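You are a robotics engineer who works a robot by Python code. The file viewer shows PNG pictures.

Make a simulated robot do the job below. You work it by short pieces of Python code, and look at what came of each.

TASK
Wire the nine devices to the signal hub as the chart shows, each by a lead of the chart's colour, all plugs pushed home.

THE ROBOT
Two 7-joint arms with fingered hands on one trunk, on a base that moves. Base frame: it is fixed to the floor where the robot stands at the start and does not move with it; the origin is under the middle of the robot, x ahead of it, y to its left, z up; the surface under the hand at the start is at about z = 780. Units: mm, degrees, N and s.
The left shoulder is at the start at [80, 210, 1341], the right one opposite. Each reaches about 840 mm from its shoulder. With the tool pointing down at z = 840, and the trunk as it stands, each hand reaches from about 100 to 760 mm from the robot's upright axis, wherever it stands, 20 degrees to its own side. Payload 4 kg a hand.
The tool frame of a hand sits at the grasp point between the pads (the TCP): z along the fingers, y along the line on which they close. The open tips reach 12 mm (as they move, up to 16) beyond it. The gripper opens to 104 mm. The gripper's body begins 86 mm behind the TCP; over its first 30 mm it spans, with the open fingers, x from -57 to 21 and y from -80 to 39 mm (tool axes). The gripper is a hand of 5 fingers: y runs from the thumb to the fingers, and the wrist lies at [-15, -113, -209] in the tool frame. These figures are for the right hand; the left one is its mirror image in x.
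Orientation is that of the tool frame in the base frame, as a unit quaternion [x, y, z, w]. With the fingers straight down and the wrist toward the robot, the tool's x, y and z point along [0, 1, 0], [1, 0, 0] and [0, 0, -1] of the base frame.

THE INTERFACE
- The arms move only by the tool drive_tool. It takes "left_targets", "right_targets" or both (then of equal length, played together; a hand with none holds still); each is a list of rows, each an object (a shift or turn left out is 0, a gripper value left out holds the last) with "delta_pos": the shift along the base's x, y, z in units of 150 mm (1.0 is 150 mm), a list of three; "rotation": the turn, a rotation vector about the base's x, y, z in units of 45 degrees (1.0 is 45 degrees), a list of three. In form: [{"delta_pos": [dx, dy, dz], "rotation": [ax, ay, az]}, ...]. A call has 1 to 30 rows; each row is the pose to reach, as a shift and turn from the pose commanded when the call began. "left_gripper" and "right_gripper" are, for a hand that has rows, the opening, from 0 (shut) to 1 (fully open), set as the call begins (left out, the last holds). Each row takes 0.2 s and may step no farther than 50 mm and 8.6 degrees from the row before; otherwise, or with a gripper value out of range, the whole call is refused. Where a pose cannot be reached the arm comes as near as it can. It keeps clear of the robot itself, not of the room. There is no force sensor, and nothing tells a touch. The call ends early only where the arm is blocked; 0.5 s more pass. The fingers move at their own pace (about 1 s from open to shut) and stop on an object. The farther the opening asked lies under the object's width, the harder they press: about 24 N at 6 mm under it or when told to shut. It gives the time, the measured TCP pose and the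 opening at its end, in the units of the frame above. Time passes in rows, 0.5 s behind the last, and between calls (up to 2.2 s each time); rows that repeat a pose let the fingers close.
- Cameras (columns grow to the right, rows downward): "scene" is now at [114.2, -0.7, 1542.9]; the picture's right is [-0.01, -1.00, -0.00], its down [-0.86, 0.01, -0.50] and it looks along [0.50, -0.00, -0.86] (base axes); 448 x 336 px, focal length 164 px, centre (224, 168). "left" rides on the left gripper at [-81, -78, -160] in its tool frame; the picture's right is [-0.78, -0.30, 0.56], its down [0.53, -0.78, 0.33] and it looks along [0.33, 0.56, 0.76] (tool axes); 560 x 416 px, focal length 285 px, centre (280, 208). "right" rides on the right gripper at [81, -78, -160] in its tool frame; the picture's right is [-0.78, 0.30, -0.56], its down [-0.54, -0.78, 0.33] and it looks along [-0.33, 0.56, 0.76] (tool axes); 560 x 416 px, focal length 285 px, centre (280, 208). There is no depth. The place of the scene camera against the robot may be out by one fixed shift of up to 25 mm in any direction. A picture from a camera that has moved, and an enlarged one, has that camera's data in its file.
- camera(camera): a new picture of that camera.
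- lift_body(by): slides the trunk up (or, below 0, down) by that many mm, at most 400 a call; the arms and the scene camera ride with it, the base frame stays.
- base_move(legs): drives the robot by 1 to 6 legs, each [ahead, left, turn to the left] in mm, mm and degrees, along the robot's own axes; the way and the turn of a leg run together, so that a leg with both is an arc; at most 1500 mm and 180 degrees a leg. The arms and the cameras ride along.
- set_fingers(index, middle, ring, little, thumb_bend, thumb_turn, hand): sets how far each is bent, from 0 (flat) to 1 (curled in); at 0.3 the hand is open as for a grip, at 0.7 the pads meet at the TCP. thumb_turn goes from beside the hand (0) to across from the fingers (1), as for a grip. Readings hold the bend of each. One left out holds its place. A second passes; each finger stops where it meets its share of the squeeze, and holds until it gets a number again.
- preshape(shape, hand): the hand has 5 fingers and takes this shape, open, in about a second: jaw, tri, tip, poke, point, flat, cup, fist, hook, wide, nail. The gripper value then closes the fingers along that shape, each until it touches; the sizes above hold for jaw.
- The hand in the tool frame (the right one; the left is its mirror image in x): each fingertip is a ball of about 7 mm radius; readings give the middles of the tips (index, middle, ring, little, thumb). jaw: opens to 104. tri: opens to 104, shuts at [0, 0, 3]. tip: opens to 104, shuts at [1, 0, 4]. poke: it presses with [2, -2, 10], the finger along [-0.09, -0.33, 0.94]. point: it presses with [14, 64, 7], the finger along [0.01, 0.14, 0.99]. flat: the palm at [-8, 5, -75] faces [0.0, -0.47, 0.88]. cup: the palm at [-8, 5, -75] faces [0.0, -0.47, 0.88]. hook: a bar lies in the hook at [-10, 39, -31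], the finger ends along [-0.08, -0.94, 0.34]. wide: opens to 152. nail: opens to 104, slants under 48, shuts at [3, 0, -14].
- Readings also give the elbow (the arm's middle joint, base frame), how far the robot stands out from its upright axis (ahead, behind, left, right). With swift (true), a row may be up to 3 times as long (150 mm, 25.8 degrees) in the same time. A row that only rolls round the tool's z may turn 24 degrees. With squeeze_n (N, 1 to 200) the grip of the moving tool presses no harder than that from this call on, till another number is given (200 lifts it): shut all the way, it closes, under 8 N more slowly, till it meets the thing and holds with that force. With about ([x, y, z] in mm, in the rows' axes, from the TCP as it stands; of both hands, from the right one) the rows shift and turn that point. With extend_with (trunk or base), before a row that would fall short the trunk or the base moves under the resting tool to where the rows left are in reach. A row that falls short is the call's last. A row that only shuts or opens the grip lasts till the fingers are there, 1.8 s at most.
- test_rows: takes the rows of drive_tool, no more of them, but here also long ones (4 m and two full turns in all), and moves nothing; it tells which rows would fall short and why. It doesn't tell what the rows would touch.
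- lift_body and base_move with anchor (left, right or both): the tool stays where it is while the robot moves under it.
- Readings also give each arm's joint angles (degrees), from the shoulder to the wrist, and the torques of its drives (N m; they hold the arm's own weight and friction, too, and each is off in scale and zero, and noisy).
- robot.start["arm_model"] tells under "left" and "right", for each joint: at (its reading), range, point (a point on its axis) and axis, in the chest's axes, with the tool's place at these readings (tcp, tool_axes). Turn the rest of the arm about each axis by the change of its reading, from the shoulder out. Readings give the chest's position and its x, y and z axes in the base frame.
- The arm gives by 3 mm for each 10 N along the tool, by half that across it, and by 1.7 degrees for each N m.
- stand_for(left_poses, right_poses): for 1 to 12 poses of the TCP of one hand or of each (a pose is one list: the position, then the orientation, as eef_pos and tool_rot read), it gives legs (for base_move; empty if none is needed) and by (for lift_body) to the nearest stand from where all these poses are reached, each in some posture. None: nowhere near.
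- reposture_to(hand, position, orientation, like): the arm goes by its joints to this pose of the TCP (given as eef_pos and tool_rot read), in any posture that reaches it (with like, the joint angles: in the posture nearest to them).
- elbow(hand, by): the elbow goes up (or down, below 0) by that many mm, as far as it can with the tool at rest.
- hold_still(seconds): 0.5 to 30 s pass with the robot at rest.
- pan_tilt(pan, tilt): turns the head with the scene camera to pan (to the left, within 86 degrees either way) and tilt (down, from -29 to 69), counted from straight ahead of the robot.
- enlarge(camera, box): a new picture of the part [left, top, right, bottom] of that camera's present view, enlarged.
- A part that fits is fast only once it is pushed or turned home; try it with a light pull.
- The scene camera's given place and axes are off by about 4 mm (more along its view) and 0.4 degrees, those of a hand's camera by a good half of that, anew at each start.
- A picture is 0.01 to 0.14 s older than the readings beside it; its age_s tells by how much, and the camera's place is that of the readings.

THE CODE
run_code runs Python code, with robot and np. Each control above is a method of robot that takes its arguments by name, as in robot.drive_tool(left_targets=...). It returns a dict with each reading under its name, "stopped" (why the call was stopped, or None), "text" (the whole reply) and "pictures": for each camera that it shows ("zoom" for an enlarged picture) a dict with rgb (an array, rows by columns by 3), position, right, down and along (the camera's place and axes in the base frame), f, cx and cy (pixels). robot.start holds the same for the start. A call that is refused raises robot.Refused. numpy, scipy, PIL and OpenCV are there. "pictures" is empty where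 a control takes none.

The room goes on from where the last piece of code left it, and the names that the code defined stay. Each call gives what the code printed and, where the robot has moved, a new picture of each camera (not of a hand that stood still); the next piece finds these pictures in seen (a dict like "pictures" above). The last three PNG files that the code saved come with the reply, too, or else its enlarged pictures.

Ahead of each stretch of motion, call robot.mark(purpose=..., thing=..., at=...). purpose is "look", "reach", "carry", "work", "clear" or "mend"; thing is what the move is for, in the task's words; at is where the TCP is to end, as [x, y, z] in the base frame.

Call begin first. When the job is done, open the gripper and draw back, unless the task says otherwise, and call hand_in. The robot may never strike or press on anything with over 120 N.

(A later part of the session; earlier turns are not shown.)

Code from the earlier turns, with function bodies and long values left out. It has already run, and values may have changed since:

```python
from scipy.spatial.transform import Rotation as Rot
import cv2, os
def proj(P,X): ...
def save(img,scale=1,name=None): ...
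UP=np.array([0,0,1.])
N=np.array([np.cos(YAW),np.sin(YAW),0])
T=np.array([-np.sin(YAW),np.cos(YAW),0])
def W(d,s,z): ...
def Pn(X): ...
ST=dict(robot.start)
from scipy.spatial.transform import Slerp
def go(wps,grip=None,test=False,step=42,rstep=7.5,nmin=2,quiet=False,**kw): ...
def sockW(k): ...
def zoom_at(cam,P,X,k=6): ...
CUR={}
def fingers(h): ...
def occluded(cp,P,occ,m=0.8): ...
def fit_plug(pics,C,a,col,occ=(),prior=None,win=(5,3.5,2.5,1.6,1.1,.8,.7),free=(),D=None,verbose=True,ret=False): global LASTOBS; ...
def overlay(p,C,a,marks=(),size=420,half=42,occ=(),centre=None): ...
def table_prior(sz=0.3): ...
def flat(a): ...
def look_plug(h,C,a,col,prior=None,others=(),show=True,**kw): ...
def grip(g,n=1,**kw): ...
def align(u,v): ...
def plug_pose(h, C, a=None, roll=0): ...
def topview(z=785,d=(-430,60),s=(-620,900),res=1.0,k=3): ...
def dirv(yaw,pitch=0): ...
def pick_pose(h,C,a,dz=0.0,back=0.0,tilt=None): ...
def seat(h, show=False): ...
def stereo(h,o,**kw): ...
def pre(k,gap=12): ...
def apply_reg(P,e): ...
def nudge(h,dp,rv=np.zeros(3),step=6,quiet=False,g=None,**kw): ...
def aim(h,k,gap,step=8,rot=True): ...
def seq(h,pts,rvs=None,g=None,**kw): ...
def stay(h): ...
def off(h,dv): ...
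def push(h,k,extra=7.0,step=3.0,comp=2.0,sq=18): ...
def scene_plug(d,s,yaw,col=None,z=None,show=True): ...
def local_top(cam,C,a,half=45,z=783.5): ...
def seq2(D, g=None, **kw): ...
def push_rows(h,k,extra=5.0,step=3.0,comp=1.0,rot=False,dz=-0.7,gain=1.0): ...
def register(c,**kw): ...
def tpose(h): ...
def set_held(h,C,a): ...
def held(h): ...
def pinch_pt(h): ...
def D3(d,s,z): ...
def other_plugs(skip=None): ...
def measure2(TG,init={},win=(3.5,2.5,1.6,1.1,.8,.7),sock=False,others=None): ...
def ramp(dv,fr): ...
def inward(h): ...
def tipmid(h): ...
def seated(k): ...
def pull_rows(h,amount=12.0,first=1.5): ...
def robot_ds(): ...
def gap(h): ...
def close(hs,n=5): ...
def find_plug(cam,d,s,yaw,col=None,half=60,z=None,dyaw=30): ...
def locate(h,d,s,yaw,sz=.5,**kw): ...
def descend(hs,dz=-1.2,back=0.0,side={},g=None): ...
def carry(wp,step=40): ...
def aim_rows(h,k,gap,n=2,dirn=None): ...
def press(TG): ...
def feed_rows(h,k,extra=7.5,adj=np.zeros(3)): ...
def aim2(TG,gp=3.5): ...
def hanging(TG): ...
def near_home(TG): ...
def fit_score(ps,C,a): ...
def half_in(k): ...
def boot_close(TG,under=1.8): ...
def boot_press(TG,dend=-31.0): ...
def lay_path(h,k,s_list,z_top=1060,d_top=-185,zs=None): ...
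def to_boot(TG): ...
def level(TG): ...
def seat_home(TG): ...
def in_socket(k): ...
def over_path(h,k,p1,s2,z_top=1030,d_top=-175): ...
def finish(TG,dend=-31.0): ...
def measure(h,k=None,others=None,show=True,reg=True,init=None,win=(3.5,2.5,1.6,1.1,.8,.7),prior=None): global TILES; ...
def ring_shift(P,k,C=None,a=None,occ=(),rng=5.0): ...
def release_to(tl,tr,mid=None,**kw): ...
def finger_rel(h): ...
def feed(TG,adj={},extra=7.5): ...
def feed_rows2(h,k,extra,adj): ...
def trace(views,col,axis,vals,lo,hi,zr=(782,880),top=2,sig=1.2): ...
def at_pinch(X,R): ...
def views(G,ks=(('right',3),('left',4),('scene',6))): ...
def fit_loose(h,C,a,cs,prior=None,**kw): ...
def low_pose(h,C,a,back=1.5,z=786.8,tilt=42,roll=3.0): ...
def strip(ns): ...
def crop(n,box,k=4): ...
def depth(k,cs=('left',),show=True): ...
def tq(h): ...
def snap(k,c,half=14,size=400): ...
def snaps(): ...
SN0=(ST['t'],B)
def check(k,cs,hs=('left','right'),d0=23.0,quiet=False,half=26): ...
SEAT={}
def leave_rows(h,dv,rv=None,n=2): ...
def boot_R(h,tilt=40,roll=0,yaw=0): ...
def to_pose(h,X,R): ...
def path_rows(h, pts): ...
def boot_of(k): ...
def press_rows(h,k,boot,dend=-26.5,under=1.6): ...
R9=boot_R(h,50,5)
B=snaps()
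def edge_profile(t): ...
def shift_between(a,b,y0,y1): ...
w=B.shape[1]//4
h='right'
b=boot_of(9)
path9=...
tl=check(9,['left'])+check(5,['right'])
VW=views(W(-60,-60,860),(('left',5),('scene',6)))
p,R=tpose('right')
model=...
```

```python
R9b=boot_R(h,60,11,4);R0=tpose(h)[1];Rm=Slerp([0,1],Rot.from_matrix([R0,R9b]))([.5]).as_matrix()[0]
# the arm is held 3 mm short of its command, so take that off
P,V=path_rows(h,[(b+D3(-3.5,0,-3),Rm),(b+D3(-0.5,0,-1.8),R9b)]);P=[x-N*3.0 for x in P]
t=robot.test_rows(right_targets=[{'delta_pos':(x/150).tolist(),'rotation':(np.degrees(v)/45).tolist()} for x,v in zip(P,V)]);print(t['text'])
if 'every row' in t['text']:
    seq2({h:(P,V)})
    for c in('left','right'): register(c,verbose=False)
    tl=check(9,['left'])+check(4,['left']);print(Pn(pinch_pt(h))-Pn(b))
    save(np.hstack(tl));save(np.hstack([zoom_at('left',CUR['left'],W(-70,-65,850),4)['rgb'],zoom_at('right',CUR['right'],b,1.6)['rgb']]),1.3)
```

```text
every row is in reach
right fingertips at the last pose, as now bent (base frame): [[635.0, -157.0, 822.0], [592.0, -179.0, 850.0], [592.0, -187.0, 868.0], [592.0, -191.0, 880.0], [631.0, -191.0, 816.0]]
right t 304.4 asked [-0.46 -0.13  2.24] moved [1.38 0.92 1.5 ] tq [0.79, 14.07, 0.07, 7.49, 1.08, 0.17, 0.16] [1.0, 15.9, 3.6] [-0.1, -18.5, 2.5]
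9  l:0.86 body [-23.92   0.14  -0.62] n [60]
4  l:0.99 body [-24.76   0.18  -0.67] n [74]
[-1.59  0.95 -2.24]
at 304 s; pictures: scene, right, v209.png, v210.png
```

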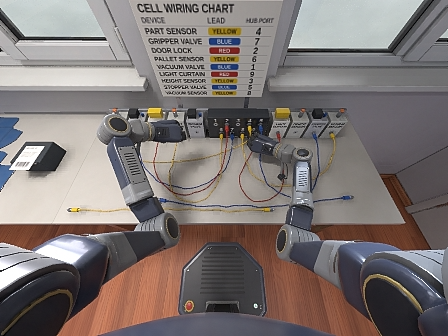

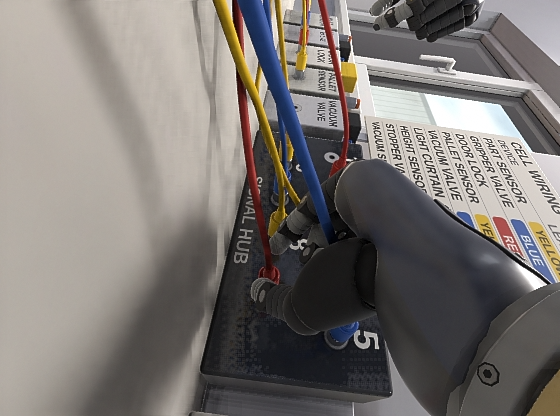

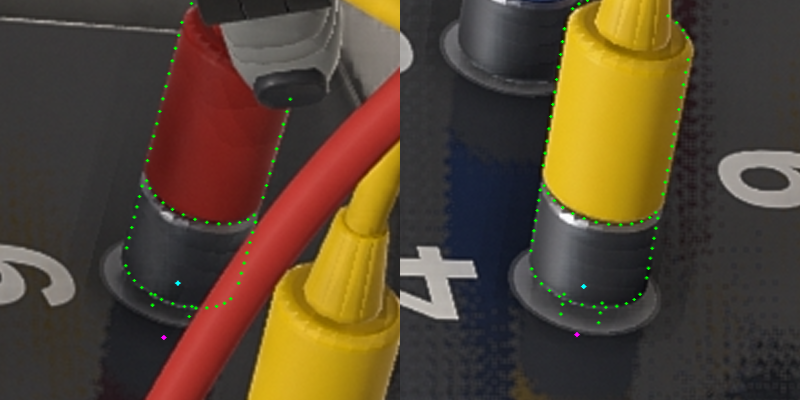

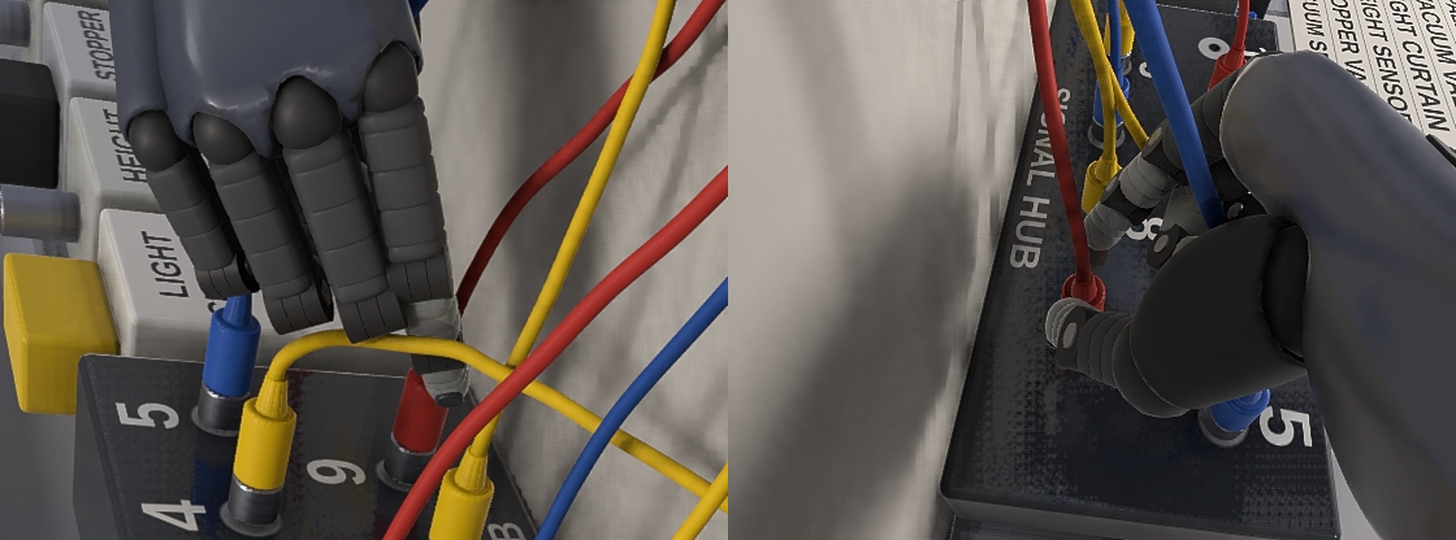

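```python
seq2({h:press_rows(h,9,b)},g=0,squeeze_n=10)
for c in('left','right'): register(c,verbose=False)
tl=check(9,['left'])+check(4,['left'])+check(5,['left']);print(Pn(pinch_pt(h))-Pn(sockW(9)));save(np.hstack(tl+[snap(9,'left')[:400,:400]]))
```

```text
right t 306.9 asked [ 7.09 -1.25  1.53] moved [ 6.24 -0.47  1.2 ] tq [0.41, 18.03, 0.89, 6.9, 1.22, 1.04, -0.11] [1.3, 9.0, 4.6] [2.0, -5.3, 2.8]
9  l:0.86 body [-21.78  -0.01  -1.9 ] n [49]
4  l:0.99 body [-25.36   0.01  -0.71] n [72]
5  l:1.00 body [-23.03   0.58  -0.21] n [66]
[-40.18   1.12  -1.18]
at 307 s; pictures: scene, right, v211.png
```

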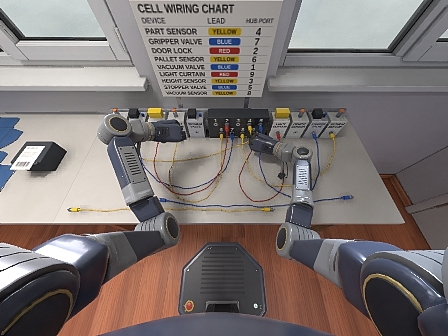

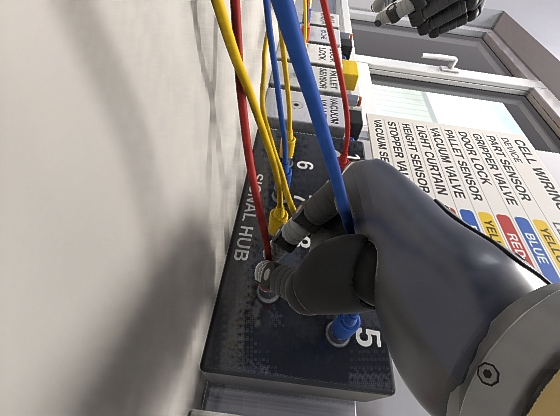

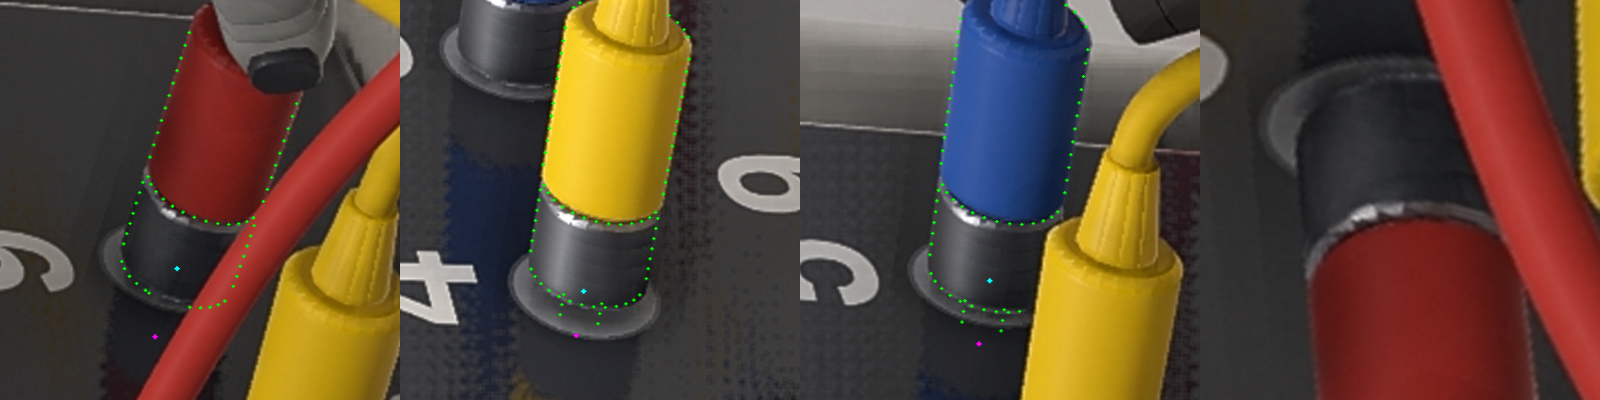

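```python
seq2({h:([UP*2.4],None)})
register('right',verbose=False);P0=pinch_pt(h);R0=tpose(h)[1];R4=boot_R(h,42,0);b4=boot_of(4)
Rs=Slerp([0,1],Rot.from_matrix([R0,R4]))([.2,.45,.7,.9]).as_matrix()
robot.mark(purpose='mend',thing='plug in hub port 4 (drawn out by its cord): press it home',at=b4.tolist())
pts=[(P0-N*1.5,R0),(P0-N*3,R0),(W(-56,-75,824),R0),(W(-76,-83,836),R0),(W(-92,-92,853),Rs[0]),(W(-99,-92,878),Rs[1]),(W(-88,-72,899),Rs[2]),(W(-62,-53,898),Rs[3]),(b4+D3(-3,0,9),R4),(b4+D3(0,0,-1.5),R4)]
seq2({h:path_rows(h,pts)},g=0.19,squeeze_n=10)
for c in('left','right'): register(c,verbose=False)
tl=check(4,['left'],d0=25)+check(9,['left','right'])+check(5,['right']);print(Pn(pinch_pt(h))-Pn(boot_of(4)));check(8,['left','right']);save(np.hstack(tl))
```

```text
right t 307.6 asked [0.  0.  2.4] moved [-0.16 -0.93  1.  ] tq [0.87, 20.12, 0.57, 8.35, 1.54, 0.99, -0.18] [1.3, 9.0, 4.6] [2.0, -5.3, 2.8]
right t 310.1 asked [-5.   25.61 54.15] moved [-2.9  23.23 54.6 ] tq [-0.07, 14.94, 0.24, 7.16, 0.86, 0.48, 0.06] [0.0, 17.0, 4.5] [-0.7, -17.4, 3.0]
4  l:1.00 body [-24.99  -0.22   1.12] n [50]
9  l:0.82 r:no ring body [-23.21   1.14   0.65] n [70, 49]
5  r:1.00 body [-25.01  -0.88   0.48] n [73]
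[ 1.78 -1.26 -3.16]
8  l:0.94 r:0.82 body [-22.77   0.64   0.07] n [72, 57]
at 310 s; pictures: scene, right, v212.png
```

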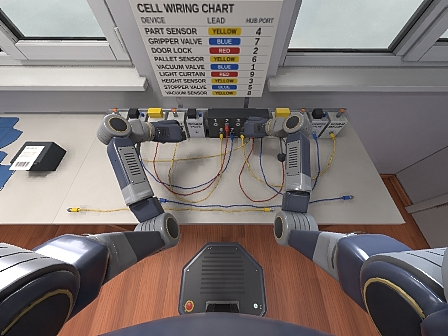

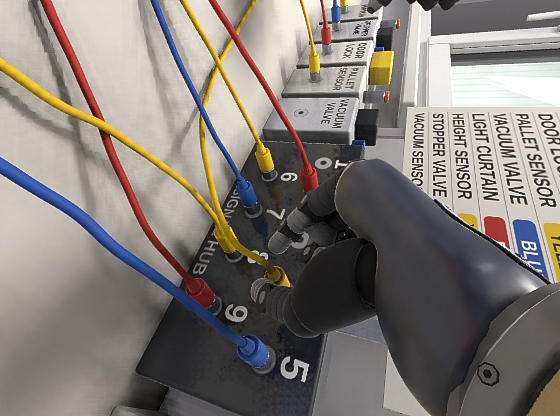

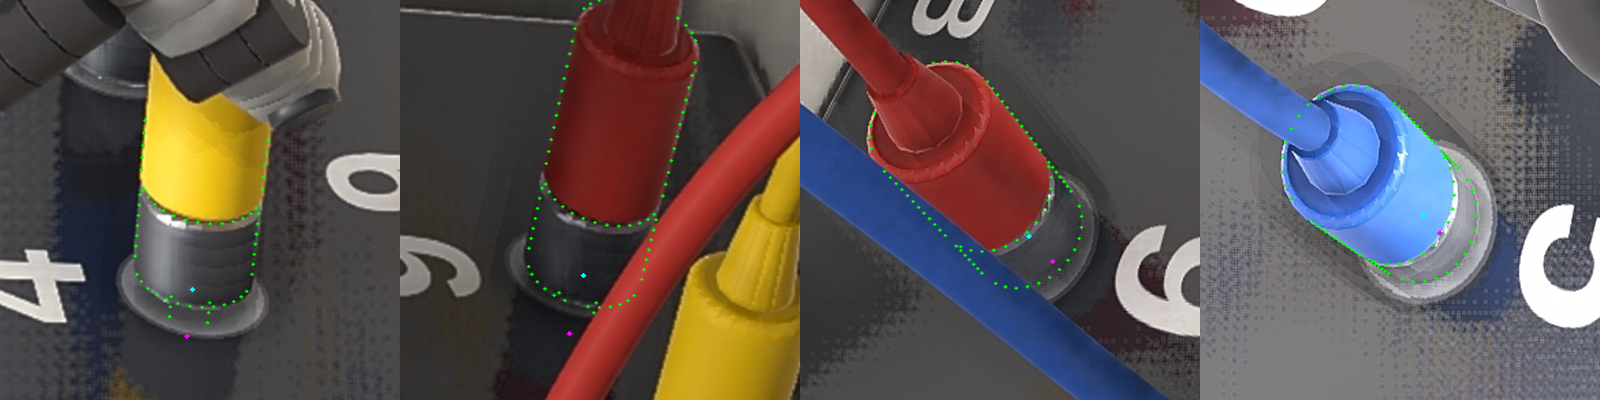

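```python
seq2({h:press_rows(h,4,boot_of(4))},g=0,squeeze_n=10)
for c in('left','right'): register(c,verbose=False)
tl=check(4,['left']);print(Pn(pinch_pt(h))-Pn(sockW(4)));save(np.hstack(tl+[snap(k,'left')[:400,:400] for k in(4,8,9)]))
```

```text
right t 312.7 asked [ 4.68  1.68 -0.17] moved [1.18 4.22 1.9 ] tq [0.93, 19.45, 0.85, 6.61, 0.58, 1.98, -0.36] [0.9, 5.1, 4.0] [1.4, -9.9, 4.1]
4  l:0.98 body [-22.75   0.83  -1.98] n [63]
[-42.48   1.81   0.15]
at 313 s; pictures: scene, right, v213.png
```

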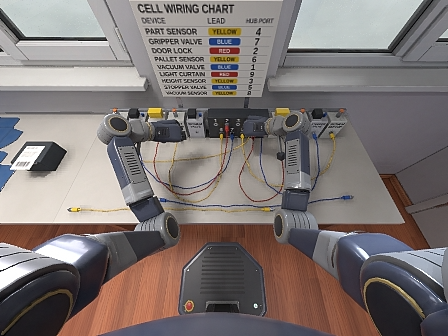

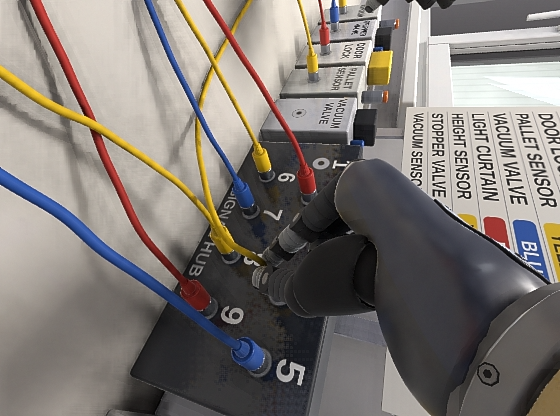

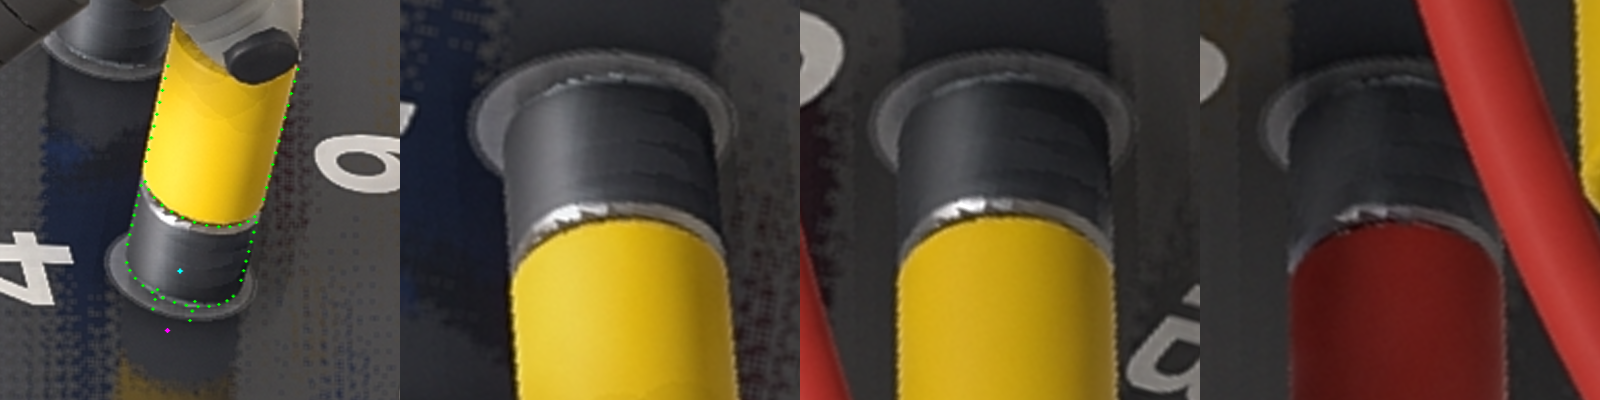

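```python
seq2({h:([UP*2.2-T*0.6,UP*3.6-T*1.2-N*1.5,UP*3.6-T*1.2-N*4.0],None)})
register('left',verbose=False);check(4,['left']);register('right',verbose=False)
P0=pinch_pt(h);R0=tpose(h)[1];print(Pn(P0)-Pn(sockW(4)))
Rsv=boot_R('right',40,0);Rl=boot_R('left',42,0)
SEAT['sv']=(sockW('sv')-N*25.5,N,ST['t']);bsv=boot_of('sv')
robot.mark(purpose='mend',thing='plug in the stopper valve (stands out): press it home',at=bsv.tolist())
seq2({h:path_rows(h,[(P0,R0),(P0-N*1.5,R0),(P0+D3(-9,0,16),R0)])},g=0.2,squeeze_n=10)
wp={'right':[at_pinch(W(-85,-80,915),Rsv),at_pinch(W(-90,-280,895),Rsv),at_pinch(W(-62,-358,852),Rsv)]}
t=go(wp,test=True)
if 'every row' in t['text']: go(wp)
for c in('left','right','scene'): register(c,verbose=False)
rows=[np.hstack(check(k,['left','right','scene'])) for k in (4,5,8,9)]
save(np.vstack(rows[:2]));save(np.vstack(rows[2:]))
```

```text
right t 313.8 asked [-4.  -1.2  3.6] moved [ 0.6  -1.93  2.5 ] tq [0.63, 15.18, 0.04, 5.98, 0.78, 0.11, 0.13] [4.5, 5.7, 4.6] [3.6, -8.8, 3.9]
4  l:0.99 body [-23.01   0.41  -0.94] n [56]
[-42.38   0.43   2.22]
right t 315.4 asked [-9.  0. 16.] moved [-11.3   -0.19  15.9 ] tq [0.6, 16.53, -0.09, 6.56, 0.71, 0.4, 0.13] [0.2, 18.0, 4.2] [0.5, -19.2, 2.9]
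10 rows: every row is in reach
right fingertips at the last pose, as now bent (base frame): [[578.0, -434.0, 853.0], [549.0, -451.0, 898.0], [556.0, -456.0, 914.0], [560.0, -458.0, 927.0], [572.0, -470.0, 854.0]]
right t 318.6 dsz [ -64.05 -356.33  858.2 ] w 19.8 q [33.0, 50.0, 18.0, 40.0, 39.0, -93.0, -147.0]
  err right [0.4  0.67 3.29] [ 0.36  0.23 -0.08]
4  l:0.99 r:1.00 s:1.00 body [-22.93  -0.49  -0.08] n [75, 37, 73]
5  l:1.00 r:0.98 s:0.99 body [-22.65  -0.29  -0.55] n [65, 75, 73]
8  l:0.96 r:1.00 s:0.99 body [-23.09   1.23   0.48] n [73, 65, 72]
9  l:0.86 r:0.98 s:0.99 body [-23.27   0.92   0.55] n [72, 74, 73]
at 319 s; pictures: scene, right, v214.png, v215.png
```

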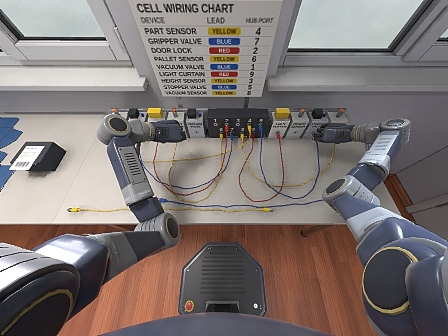

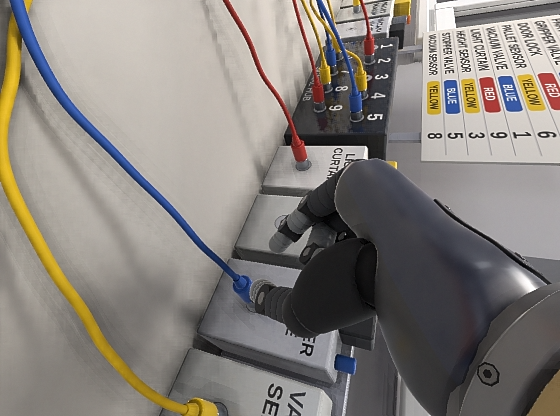

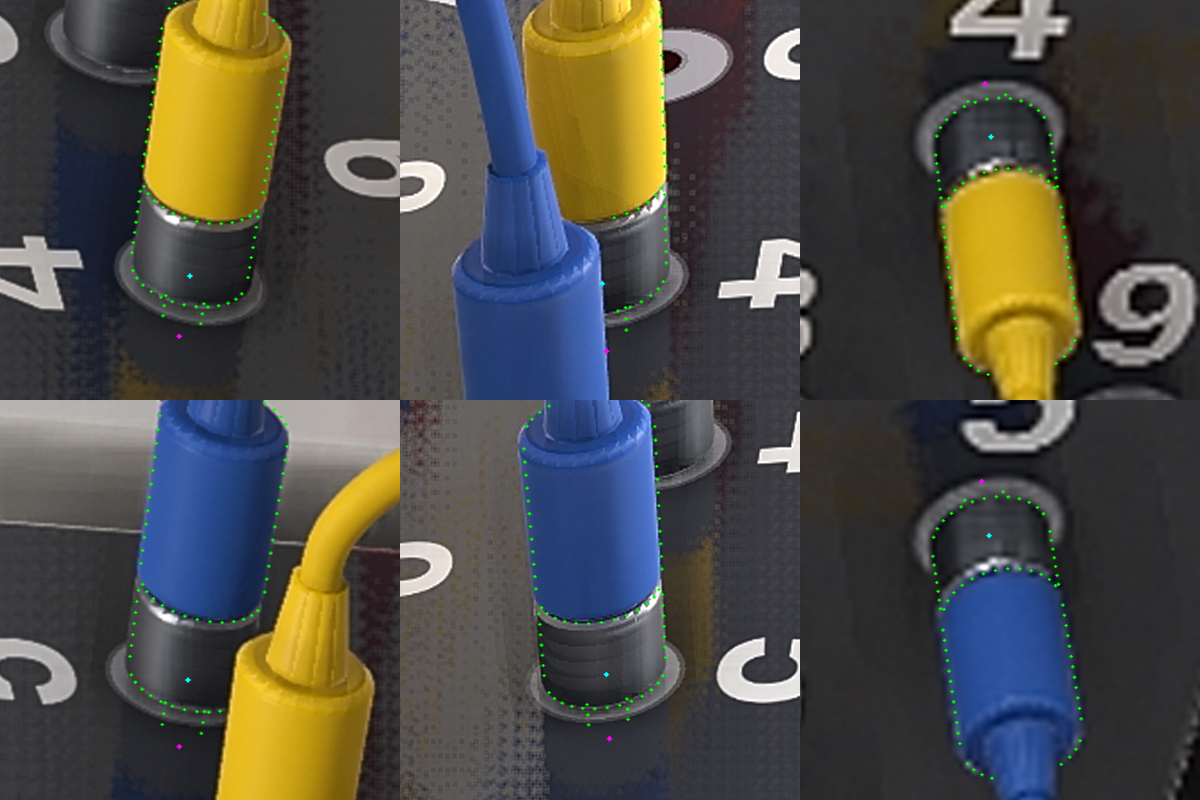

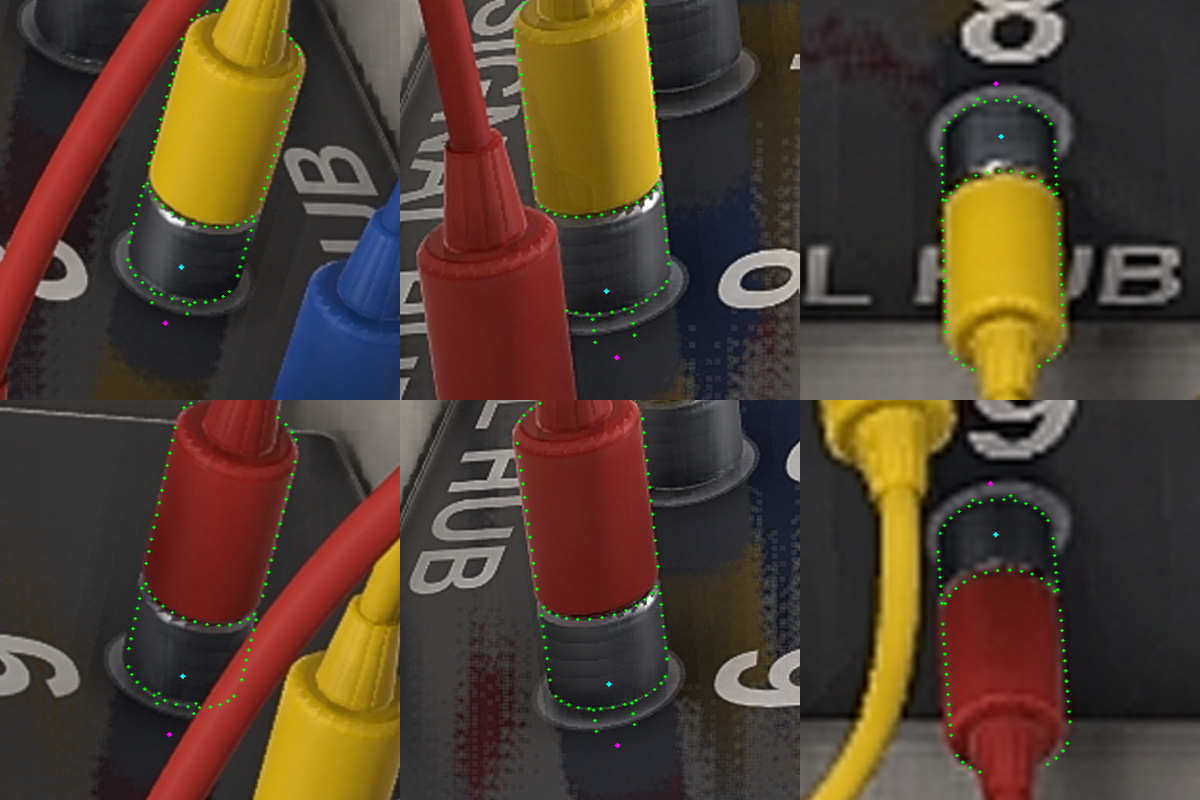

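```python
check(7,['left','scene'],d0=24.5);check('sv',['left','right'],d0=25.5)
b7=boot_of(7);bsv=boot_of('sv');R7=boot_R('left',43,0)
robot.mark(purpose='mend',thing='plugs in hub port 7 and the stopper valve (stand out): press them home',at=b7.tolist())
R0=tpose('left')[1];Rm=Slerp([0,1],Rot.from_matrix([R0,R7]))([.3,.6]).as_matrix()
pl=[(W(-106,222,911),R0),(W(-104,178,909),Rm[0]),(W(-102,132,904),Rm[1]),(W(-101,88,897),R7),(W(-100,55,885),R7),(W(-98,45,870),R7),(W(-91,43,851),R7),(W(-75,33,835),R7),(b7+D3(-11,1,5),R7),(b7+D3(-2,0,-.5),R7),(b7+D3(0,0,-1.8),R7)]
pr=[(bsv+D3(-8,1,20),Rsv),(bsv+D3(-3,0,7),Rsv),(bsv+D3(0,0,-1.8),Rsv)]
D={'left':path_rows('left',pl),'right':path_rows('right',pr)}
def test_D(D):
    n=max(len(v[0]) for v in D.values())
    t=robot.test_rows(**{h+'_targets':[{'delta_pos':(np.array(P[min(i,len(P)-1)])/150).tolist(),'rotation':([0,0,0] if V is None else (np.degrees(V[min(i,len(P)-1)])/45).tolist())} for i in range(n)] for h,(P,V) in D.items()})
    print(t['text'].split('\n')[0]);return 'every row' in t['text']
if test_D(D):
    seq2(D,g={'left':0.19})
    for c in('left','right'): register(c,verbose=False)
    tl=check(7,['right'],d0=24.5)+check('sv',['left'],d0=25.5);print(Pn(pinch_pt('left'))-Pn(b7),Pn(pinch_pt('right'))-Pn(bsv))
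    save(np.hstack(tl));save(np.hstack([zoom_at('right',CUR['right'],W(-70,25,850),4)['rgb'],zoom_at('left',CUR['left'],b7,1.6)['rgb']]),1.3)
```

```text
7  l:0.98 s:0.98 body [-24.47   0.07  -0.05] n [71, 74]
sv  l:no ring r:no ring body [-25.2   -1.48  -0.19] n [75, 39]
every row is in reach
left t 321.1 asked [  60.05 -223.77  -90.9 ] moved [  60.9  -224.02  -91.5 ] tq [-0.54, 9.18, -1.0, 8.76, 0.38, 0.56, 0.26] [0.6, 16.5, 4.0] [-1.0, -17.6, 3.1]
right t 321.1 asked [ 15.91  -7.25 -31.35] moved [ 16.15  -7.17 -33.1 ] tq [0.82, 21.95, 0.84, 5.32, 0.92, -0.19, 0.01] [0.2, 18.0, 4.2] [0.5, -19.2, 2.9]
7  r:1.00 body [-25.17  -0.09   0.44] n [35]
sv  l:0.78 body [-25.86   0.15   0.  ] n [61]
[ 1.18 -0.28 -2.6 ] [ 0.24  0.07 -3.55]
Traceback (most recent call last):
  File "code162", line 16, in <module>
    save(np.hstack(tl));save(np.hstack([zoom_at('right',CUR['right'],W(-70,25,850),4)['rgb'],zoom_at('left',CUR['left'],b7,1.6)['rgb']]),1.3)
                                        ~~~~~~~~~~~~~~~~~~~~~~~~~~~~~~~~~~~~~~~~~~~~~^^^^^^^
TypeError: 'NoneType' object is not subscriptable
at 321 s; pictures: scene, right, left, v216.png
```

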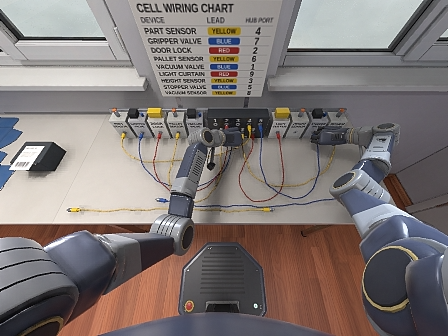

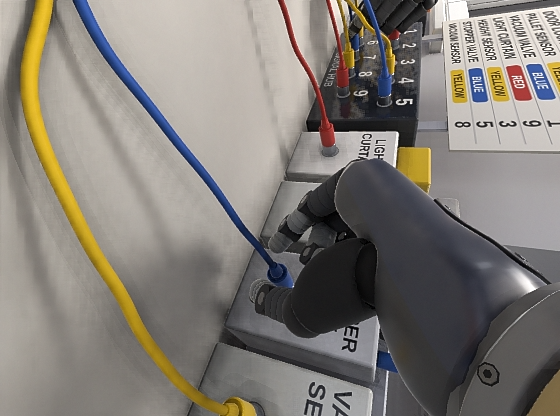

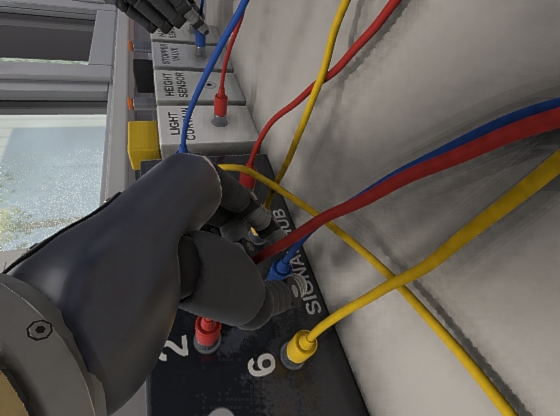

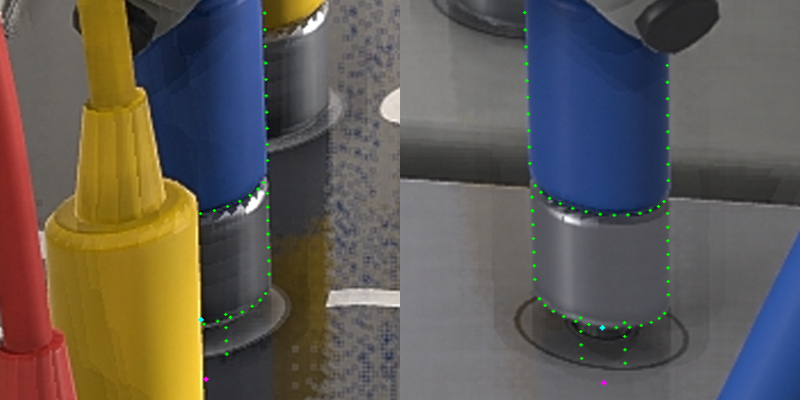

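```python
bsv=boot_of('sv');print(Pn(bsv)-Pn(sockW('sv')))
seq2({'left':press_rows('left',7,b7,dend=-27.5),'right':press_rows('right','sv',bsv,dend=-27.5)},g=0,squeeze_n=10)
for c in('left','right'): register(c,verbose=False)
tl=check(7,['right'])+check('sv',['left']);print(Pn(pinch_pt('left'))-Pn(sockW(7)),Pn(pinch_pt('right'))-Pn(sockW('sv')))
save(np.hstack(tl+[snap(7,'right')[:400,:400],snap('sv','left')[:400,:400]]))
```

```text
[-46.36   0.25   0.04]
left t 323.9 asked [4.79 0.14 1.24] moved [4.7  1.01 0.4 ] tq [-0.46, 10.14, -1.36, 10.4, 0.42, 1.12, 0.15] [-4.3, 4.7, 4.6] [-2.0, -8.1, 2.7]
right t 323.9 asked [6.45 1.93 2.45] moved [4.72 2.23 1.9 ] tq [-0.39, 24.81, 1.33, 7.06, 1.65, 0.7, -0.26] [2.0, 4.9, 4.1] [2.8, -11.6, 2.6]
7  r:0.99 body [-22.8    0.16   1.56] n [39]
sv  l:0.74 body [-22.93  -0.21  -1.02] n [63]
[-38.47   1.24  -1.48] [-40.74   0.31  -1.96]
at 324 s; pictures: scene, right, left, v217.png
```

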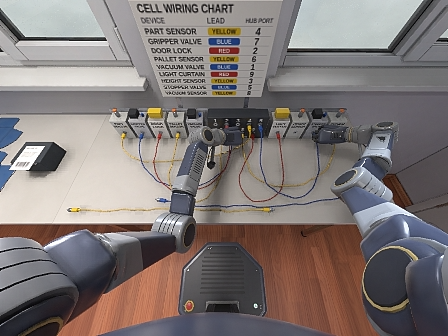

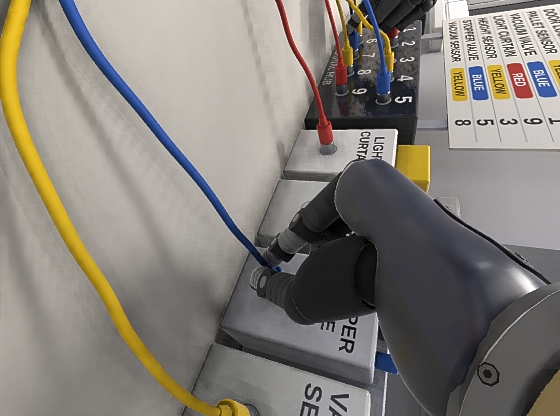

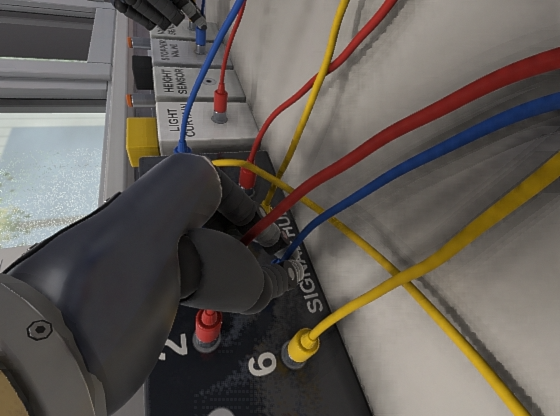

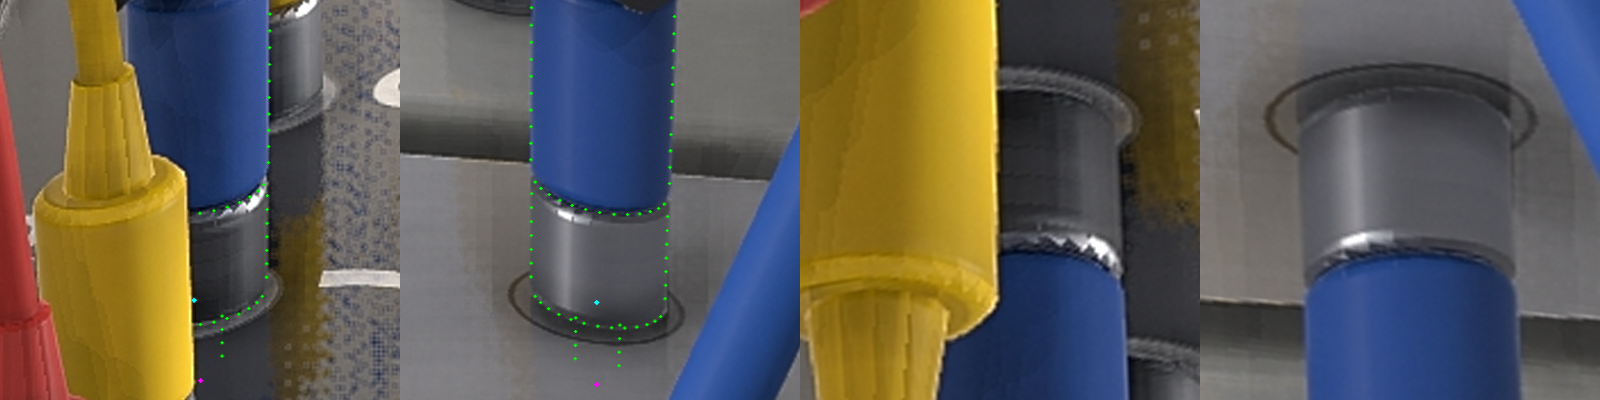

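```python
def settle_rows(h,k,push=6.0,back=1.5):
    C,a,_=SEAT[k];e=C-sockW(k);lat=-UP*(e@UP)*1.9
    return [N*push*.5+lat*.6,N*push+lat,N*push+lat,N*push*.3+lat*.95,-N*back+lat*.9],None
seq2({'left':settle_rows('left',7,back=2.0),'right':settle_rows('right','sv',push=8,back=1.5)})
for c in('left','right'): register(c,verbose=False)
tl=check(7,['right'])+check('sv',['left']);print(Pn(pinch_pt('left'))-Pn(sockW(7)),Pn(pinch_pt('right'))-Pn(sockW('sv')))
save(np.hstack(tl+[snap(7,'right')[:400,:400],snap('sv','left')[:400,:400]]))
```

```text
left t 325.6 asked [-2.   -0.   -2.67] moved [-1.5  -0.12 -2.9 ] tq [-0.32, 10.16, -1.67, 9.53, 0.47, 0.51, 0.18] [-1.3, 3.6, 4.3] [-1.6, -8.6, 4.1]
right t 325.6 asked [-1.5  -0.    1.74] moved [0.04 0.41 1.3 ] tq [0.05, 22.78, 1.35, 6.66, 1.23, 0.21, -0.07] [2.0, 4.9, 4.1] [2.8, -11.6, 2.6]
7  r:0.99 body [-22.88   0.26   1.7 ] n [39]
sv  l:0.77 body [-22.71  -0.07   0.18] n [62]
[-40.65   0.72  -5.25] [-40.69   0.71  -0.65]
at 326 s; pictures: scene, v218.png
```

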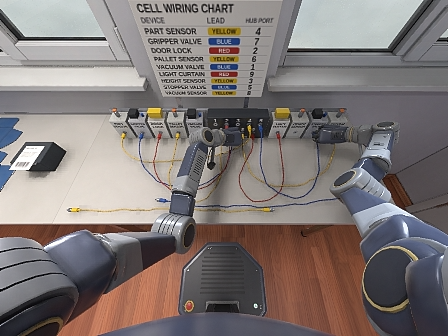

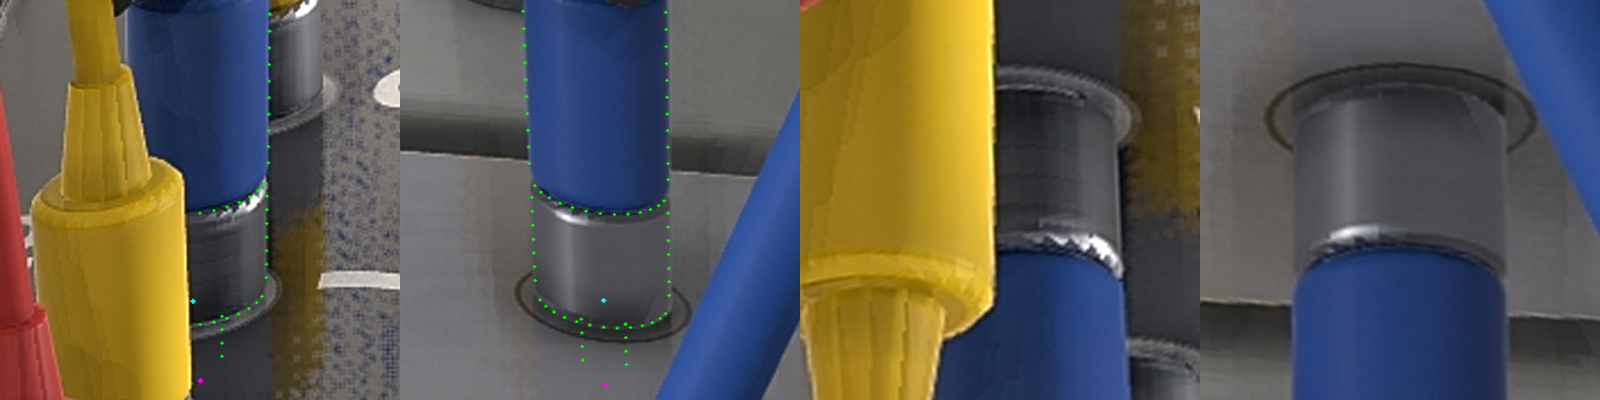

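```python
check(2,['left','right'],d0=24.0);b2=boot_of(2);print(Pn(b2)-Pn(sockW(2)))
if np.linalg.norm((Pn(b2)-Pn(sockW(2)))[1:])>2.2: b2=sockW(2)+D3(-44.5,0.2,-0.8)
robot.mark(purpose='mend',thing='plug in hub port 2 (stands out): press it home',at=b2.tolist())
PLp,RL=pinch_pt('left'),tpose('left')[1];PRp,RR=pinch_pt('right'),tpose('right')[1];Ro=boot_R('right',40,0,12)
Rm=Slerp([0,1],Rot.from_matrix([RR,Ro]))([.3,.65]).as_matrix()
pl=[(PLp-N*.5,RL),(PLp-N*2,RL),(W(-56,26,824),R7),(W(-72,37,836),R7),(W(-73,47,853),R7),(W(-58,50,869),R7),(b2+D3(-3,0,-1),R7),(b2+D3(0,0,-1),R7)]
pr=[(PRp,RR),(PRp-N*1.5,RR),(PRp+D3(-9,0,16),RR),(PRp+D3(-25,0,38),Rm[0]),(PRp+D3(-40,0,54),Rm[1]),(PRp+D3(-48,0,60),Ro)]
D={'left':path_rows('left',pl),'right':path_rows('right',pr)}
if test_D(D):
    seq2(D,g={'left':0.19,'right':0.22},squeeze_n=10)
    for c in('left','right'): register(c,verbose=False)
    tl=check(2,['right'],d0=24)+check(7,['left','right'])+check('sv',['left']);print(Pn(pinch_pt('left'))-Pn(b2))
    save(np.hstack(tl))
```

```text
2  l:1.00 r:0.99 body [-24.13  -0.87  -1.23] n [72, 26]
[-44.59  -1.56  -2.29]
every row is in reach
left t 328.4 asked [-3.85 24.48 58.43] moved [-5.18 23.59 59.5 ] tq [-0.54, 8.94, -1.2, 8.18, 0.35, 0.72, 0.29] [-0.2, 17.3, 3.6] [0.1, -18.8, 2.7]
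right t 328.4 asked [-48.15  -0.54  60.01] moved [-46.85  -1.81  60.7 ] tq [1.01, 22.15, 0.51, 4.96, 0.78, -0.16, -0.01] [-0.1, 18.0, 4.3] [-0.6, -20.3, 3.1]
2  r:0.88 body [-23.71  -0.3   -1.3 ] n [65]
7  l:0.98 r:0.99 body [-22.81   0.36   1.55] n [72, 65]
sv  l:0.75 body [-22.65   0.11   0.69] n [69]
[-0.96 -2.04  0.03]
at 328 s; pictures: scene, right, left, v219.png
```

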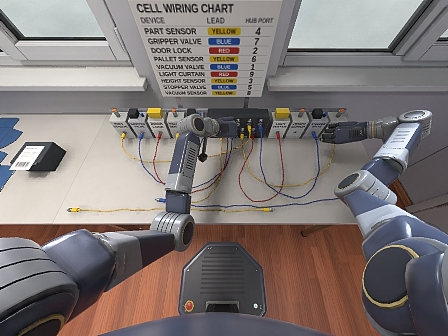

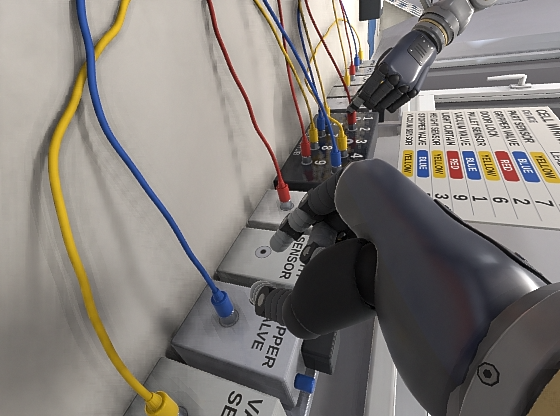

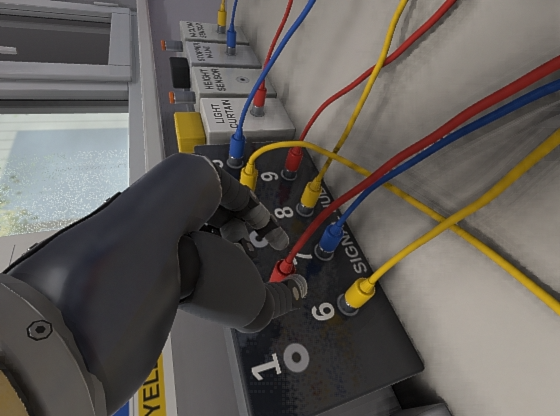

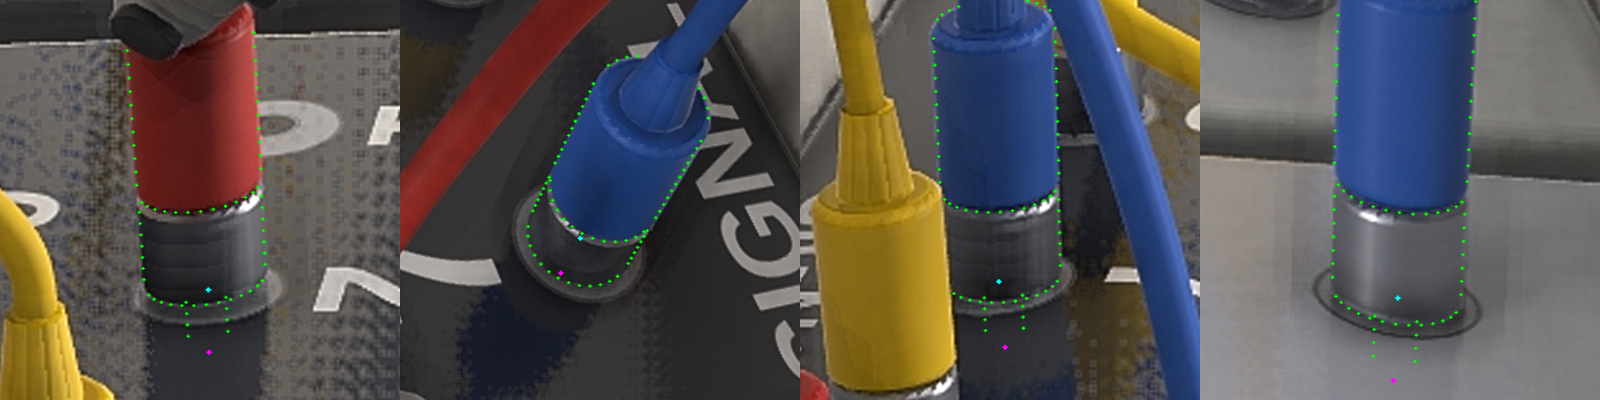

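```python
h='left';b2=boot_of(2);print(Pn(b2)-Pn(sockW(2)))
seq2({h:press_rows(h,2,b2,dend=-27.5,under=0.7)},g=0,squeeze_n=10)
for c in('left','right'): register(c,verbose=False)
tl=check(2,['right']);print(Pn(pinch_pt(h))-Pn(sockW(2)))
save(np.hstack(tl+[snap(2,'right')[:400,:400]]))
```

```text
[-44.19  -0.52  -2.12]
left t 331.0 asked [6.46 1.84 0.27] moved [6.71 1.11 0.4 ] tq [0.37, 9.96, -0.83, 8.83, 0.1, 1.47, 0.1] [-0.7, 8.7, 3.9] [-1.9, -8.8, 3.5]
2  r:0.80 body [-23.24  -0.08  -1.92] n [64]
[-38.5   -0.39   0.72]
at 331 s; pictures: scene, left, v220.png
```

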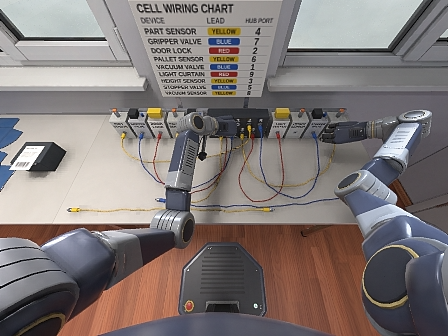

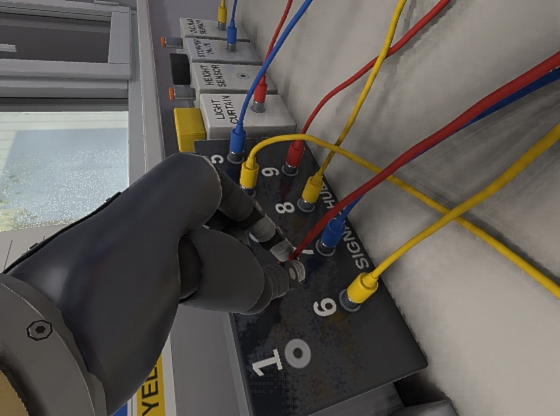

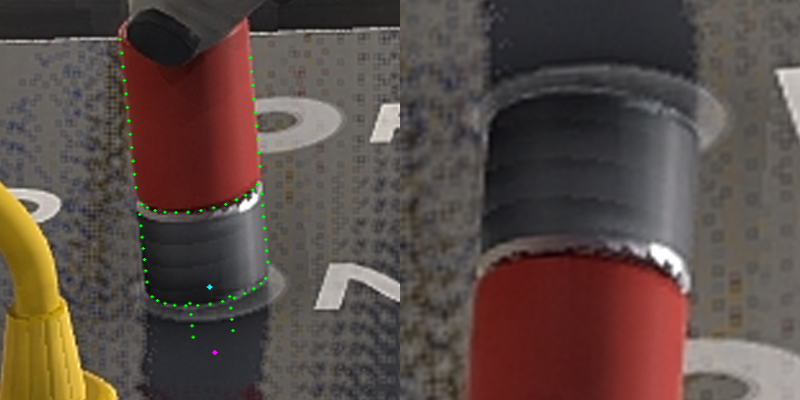

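```python
seq2({h:([UP*2.2-N*1,UP*4.2+N*1,UP*4.6+N*4,UP*4.6+N*4,UP*4.2,UP*3.8-N*3.5],None)})
for c in('left','right'): register(c,verbose=False)
tl=check(2,['right']);print(Pn(pinch_pt(h))-Pn(sockW(2)))
save(np.hstack(tl+[snap(2,'right')[:400,:400]]))
for k,d0 in(('pal',24),('door',25.4),('gv',26.3)): check(k,['scene','right'],d0=d0)
```

```text
left t 332.7 asked [-3.5  0.   3.8] moved [-0.91  0.67  3.7 ] tq [-1.04, 9.21, -1.33, 7.82, 0.46, 0.21, 0.32] [-1.0, 7.2, 5.1] [-1.1, -8.0, 3.5]
2  r:0.90 body [-23.33   0.07   0.17] n [64]
[-40.     1.49   2.47]
pal  s:no ring r:no ring body [-23.79   0.98   0.36] n [29, 50]
door  s:no ring r:no ring body [-25.37   0.58   0.02] n [74, 68]
gv  s:no ring r:no ring body [-26.22   0.58  -0.3 ] n [74, 62]
at 333 s; pictures: scene, left, v221.png
```

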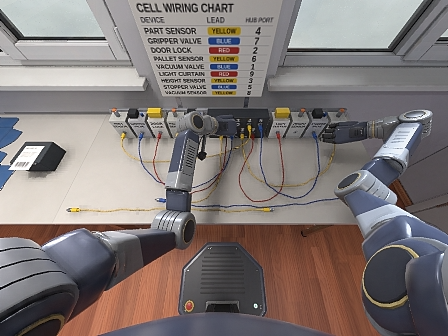

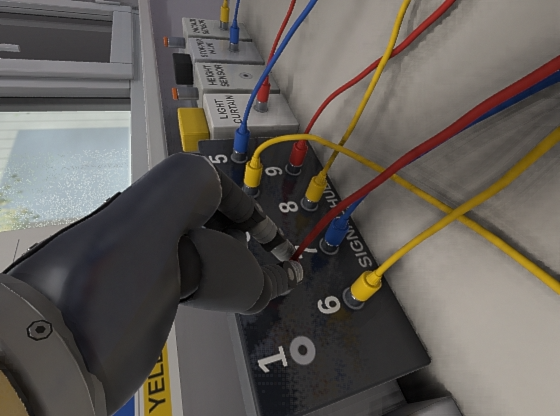

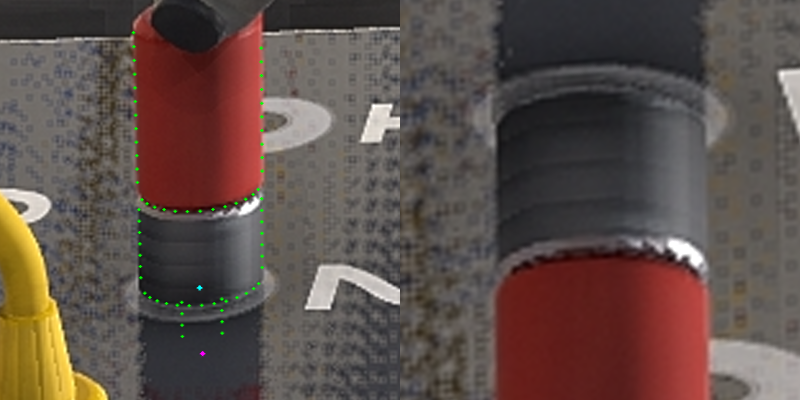

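```python
seq2({h:([N*5+UP*.2,N*11+UP*.8,N*15+UP*1.3,N*15+UP*1.3,N*7+UP*1.0,N*1.5+UP*.6],None)})
for c in('left','right'): register(c,verbose=False)
tl=check(2,['right']);print(Pn(pinch_pt(h))-Pn(sockW(2)))
save(np.hstack(tl+[snap(2,'right')[:400,:400]]))
```

```text
left t 334.4 asked [1.5 0.  0.6] moved [ 0.17 -0.48  0.5 ] tq [0.01, 7.92, -0.95, 7.45, 0.1, 0.42, 0.22] [-1.8, 5.4, 3.8] [-0.6, -3.7, 1.7]
2  r:0.83 body [-23.31   0.09  -1.79] n [68]
[-39.76   0.99   2.95]
at 334 s; pictures: scene, v222.png
```

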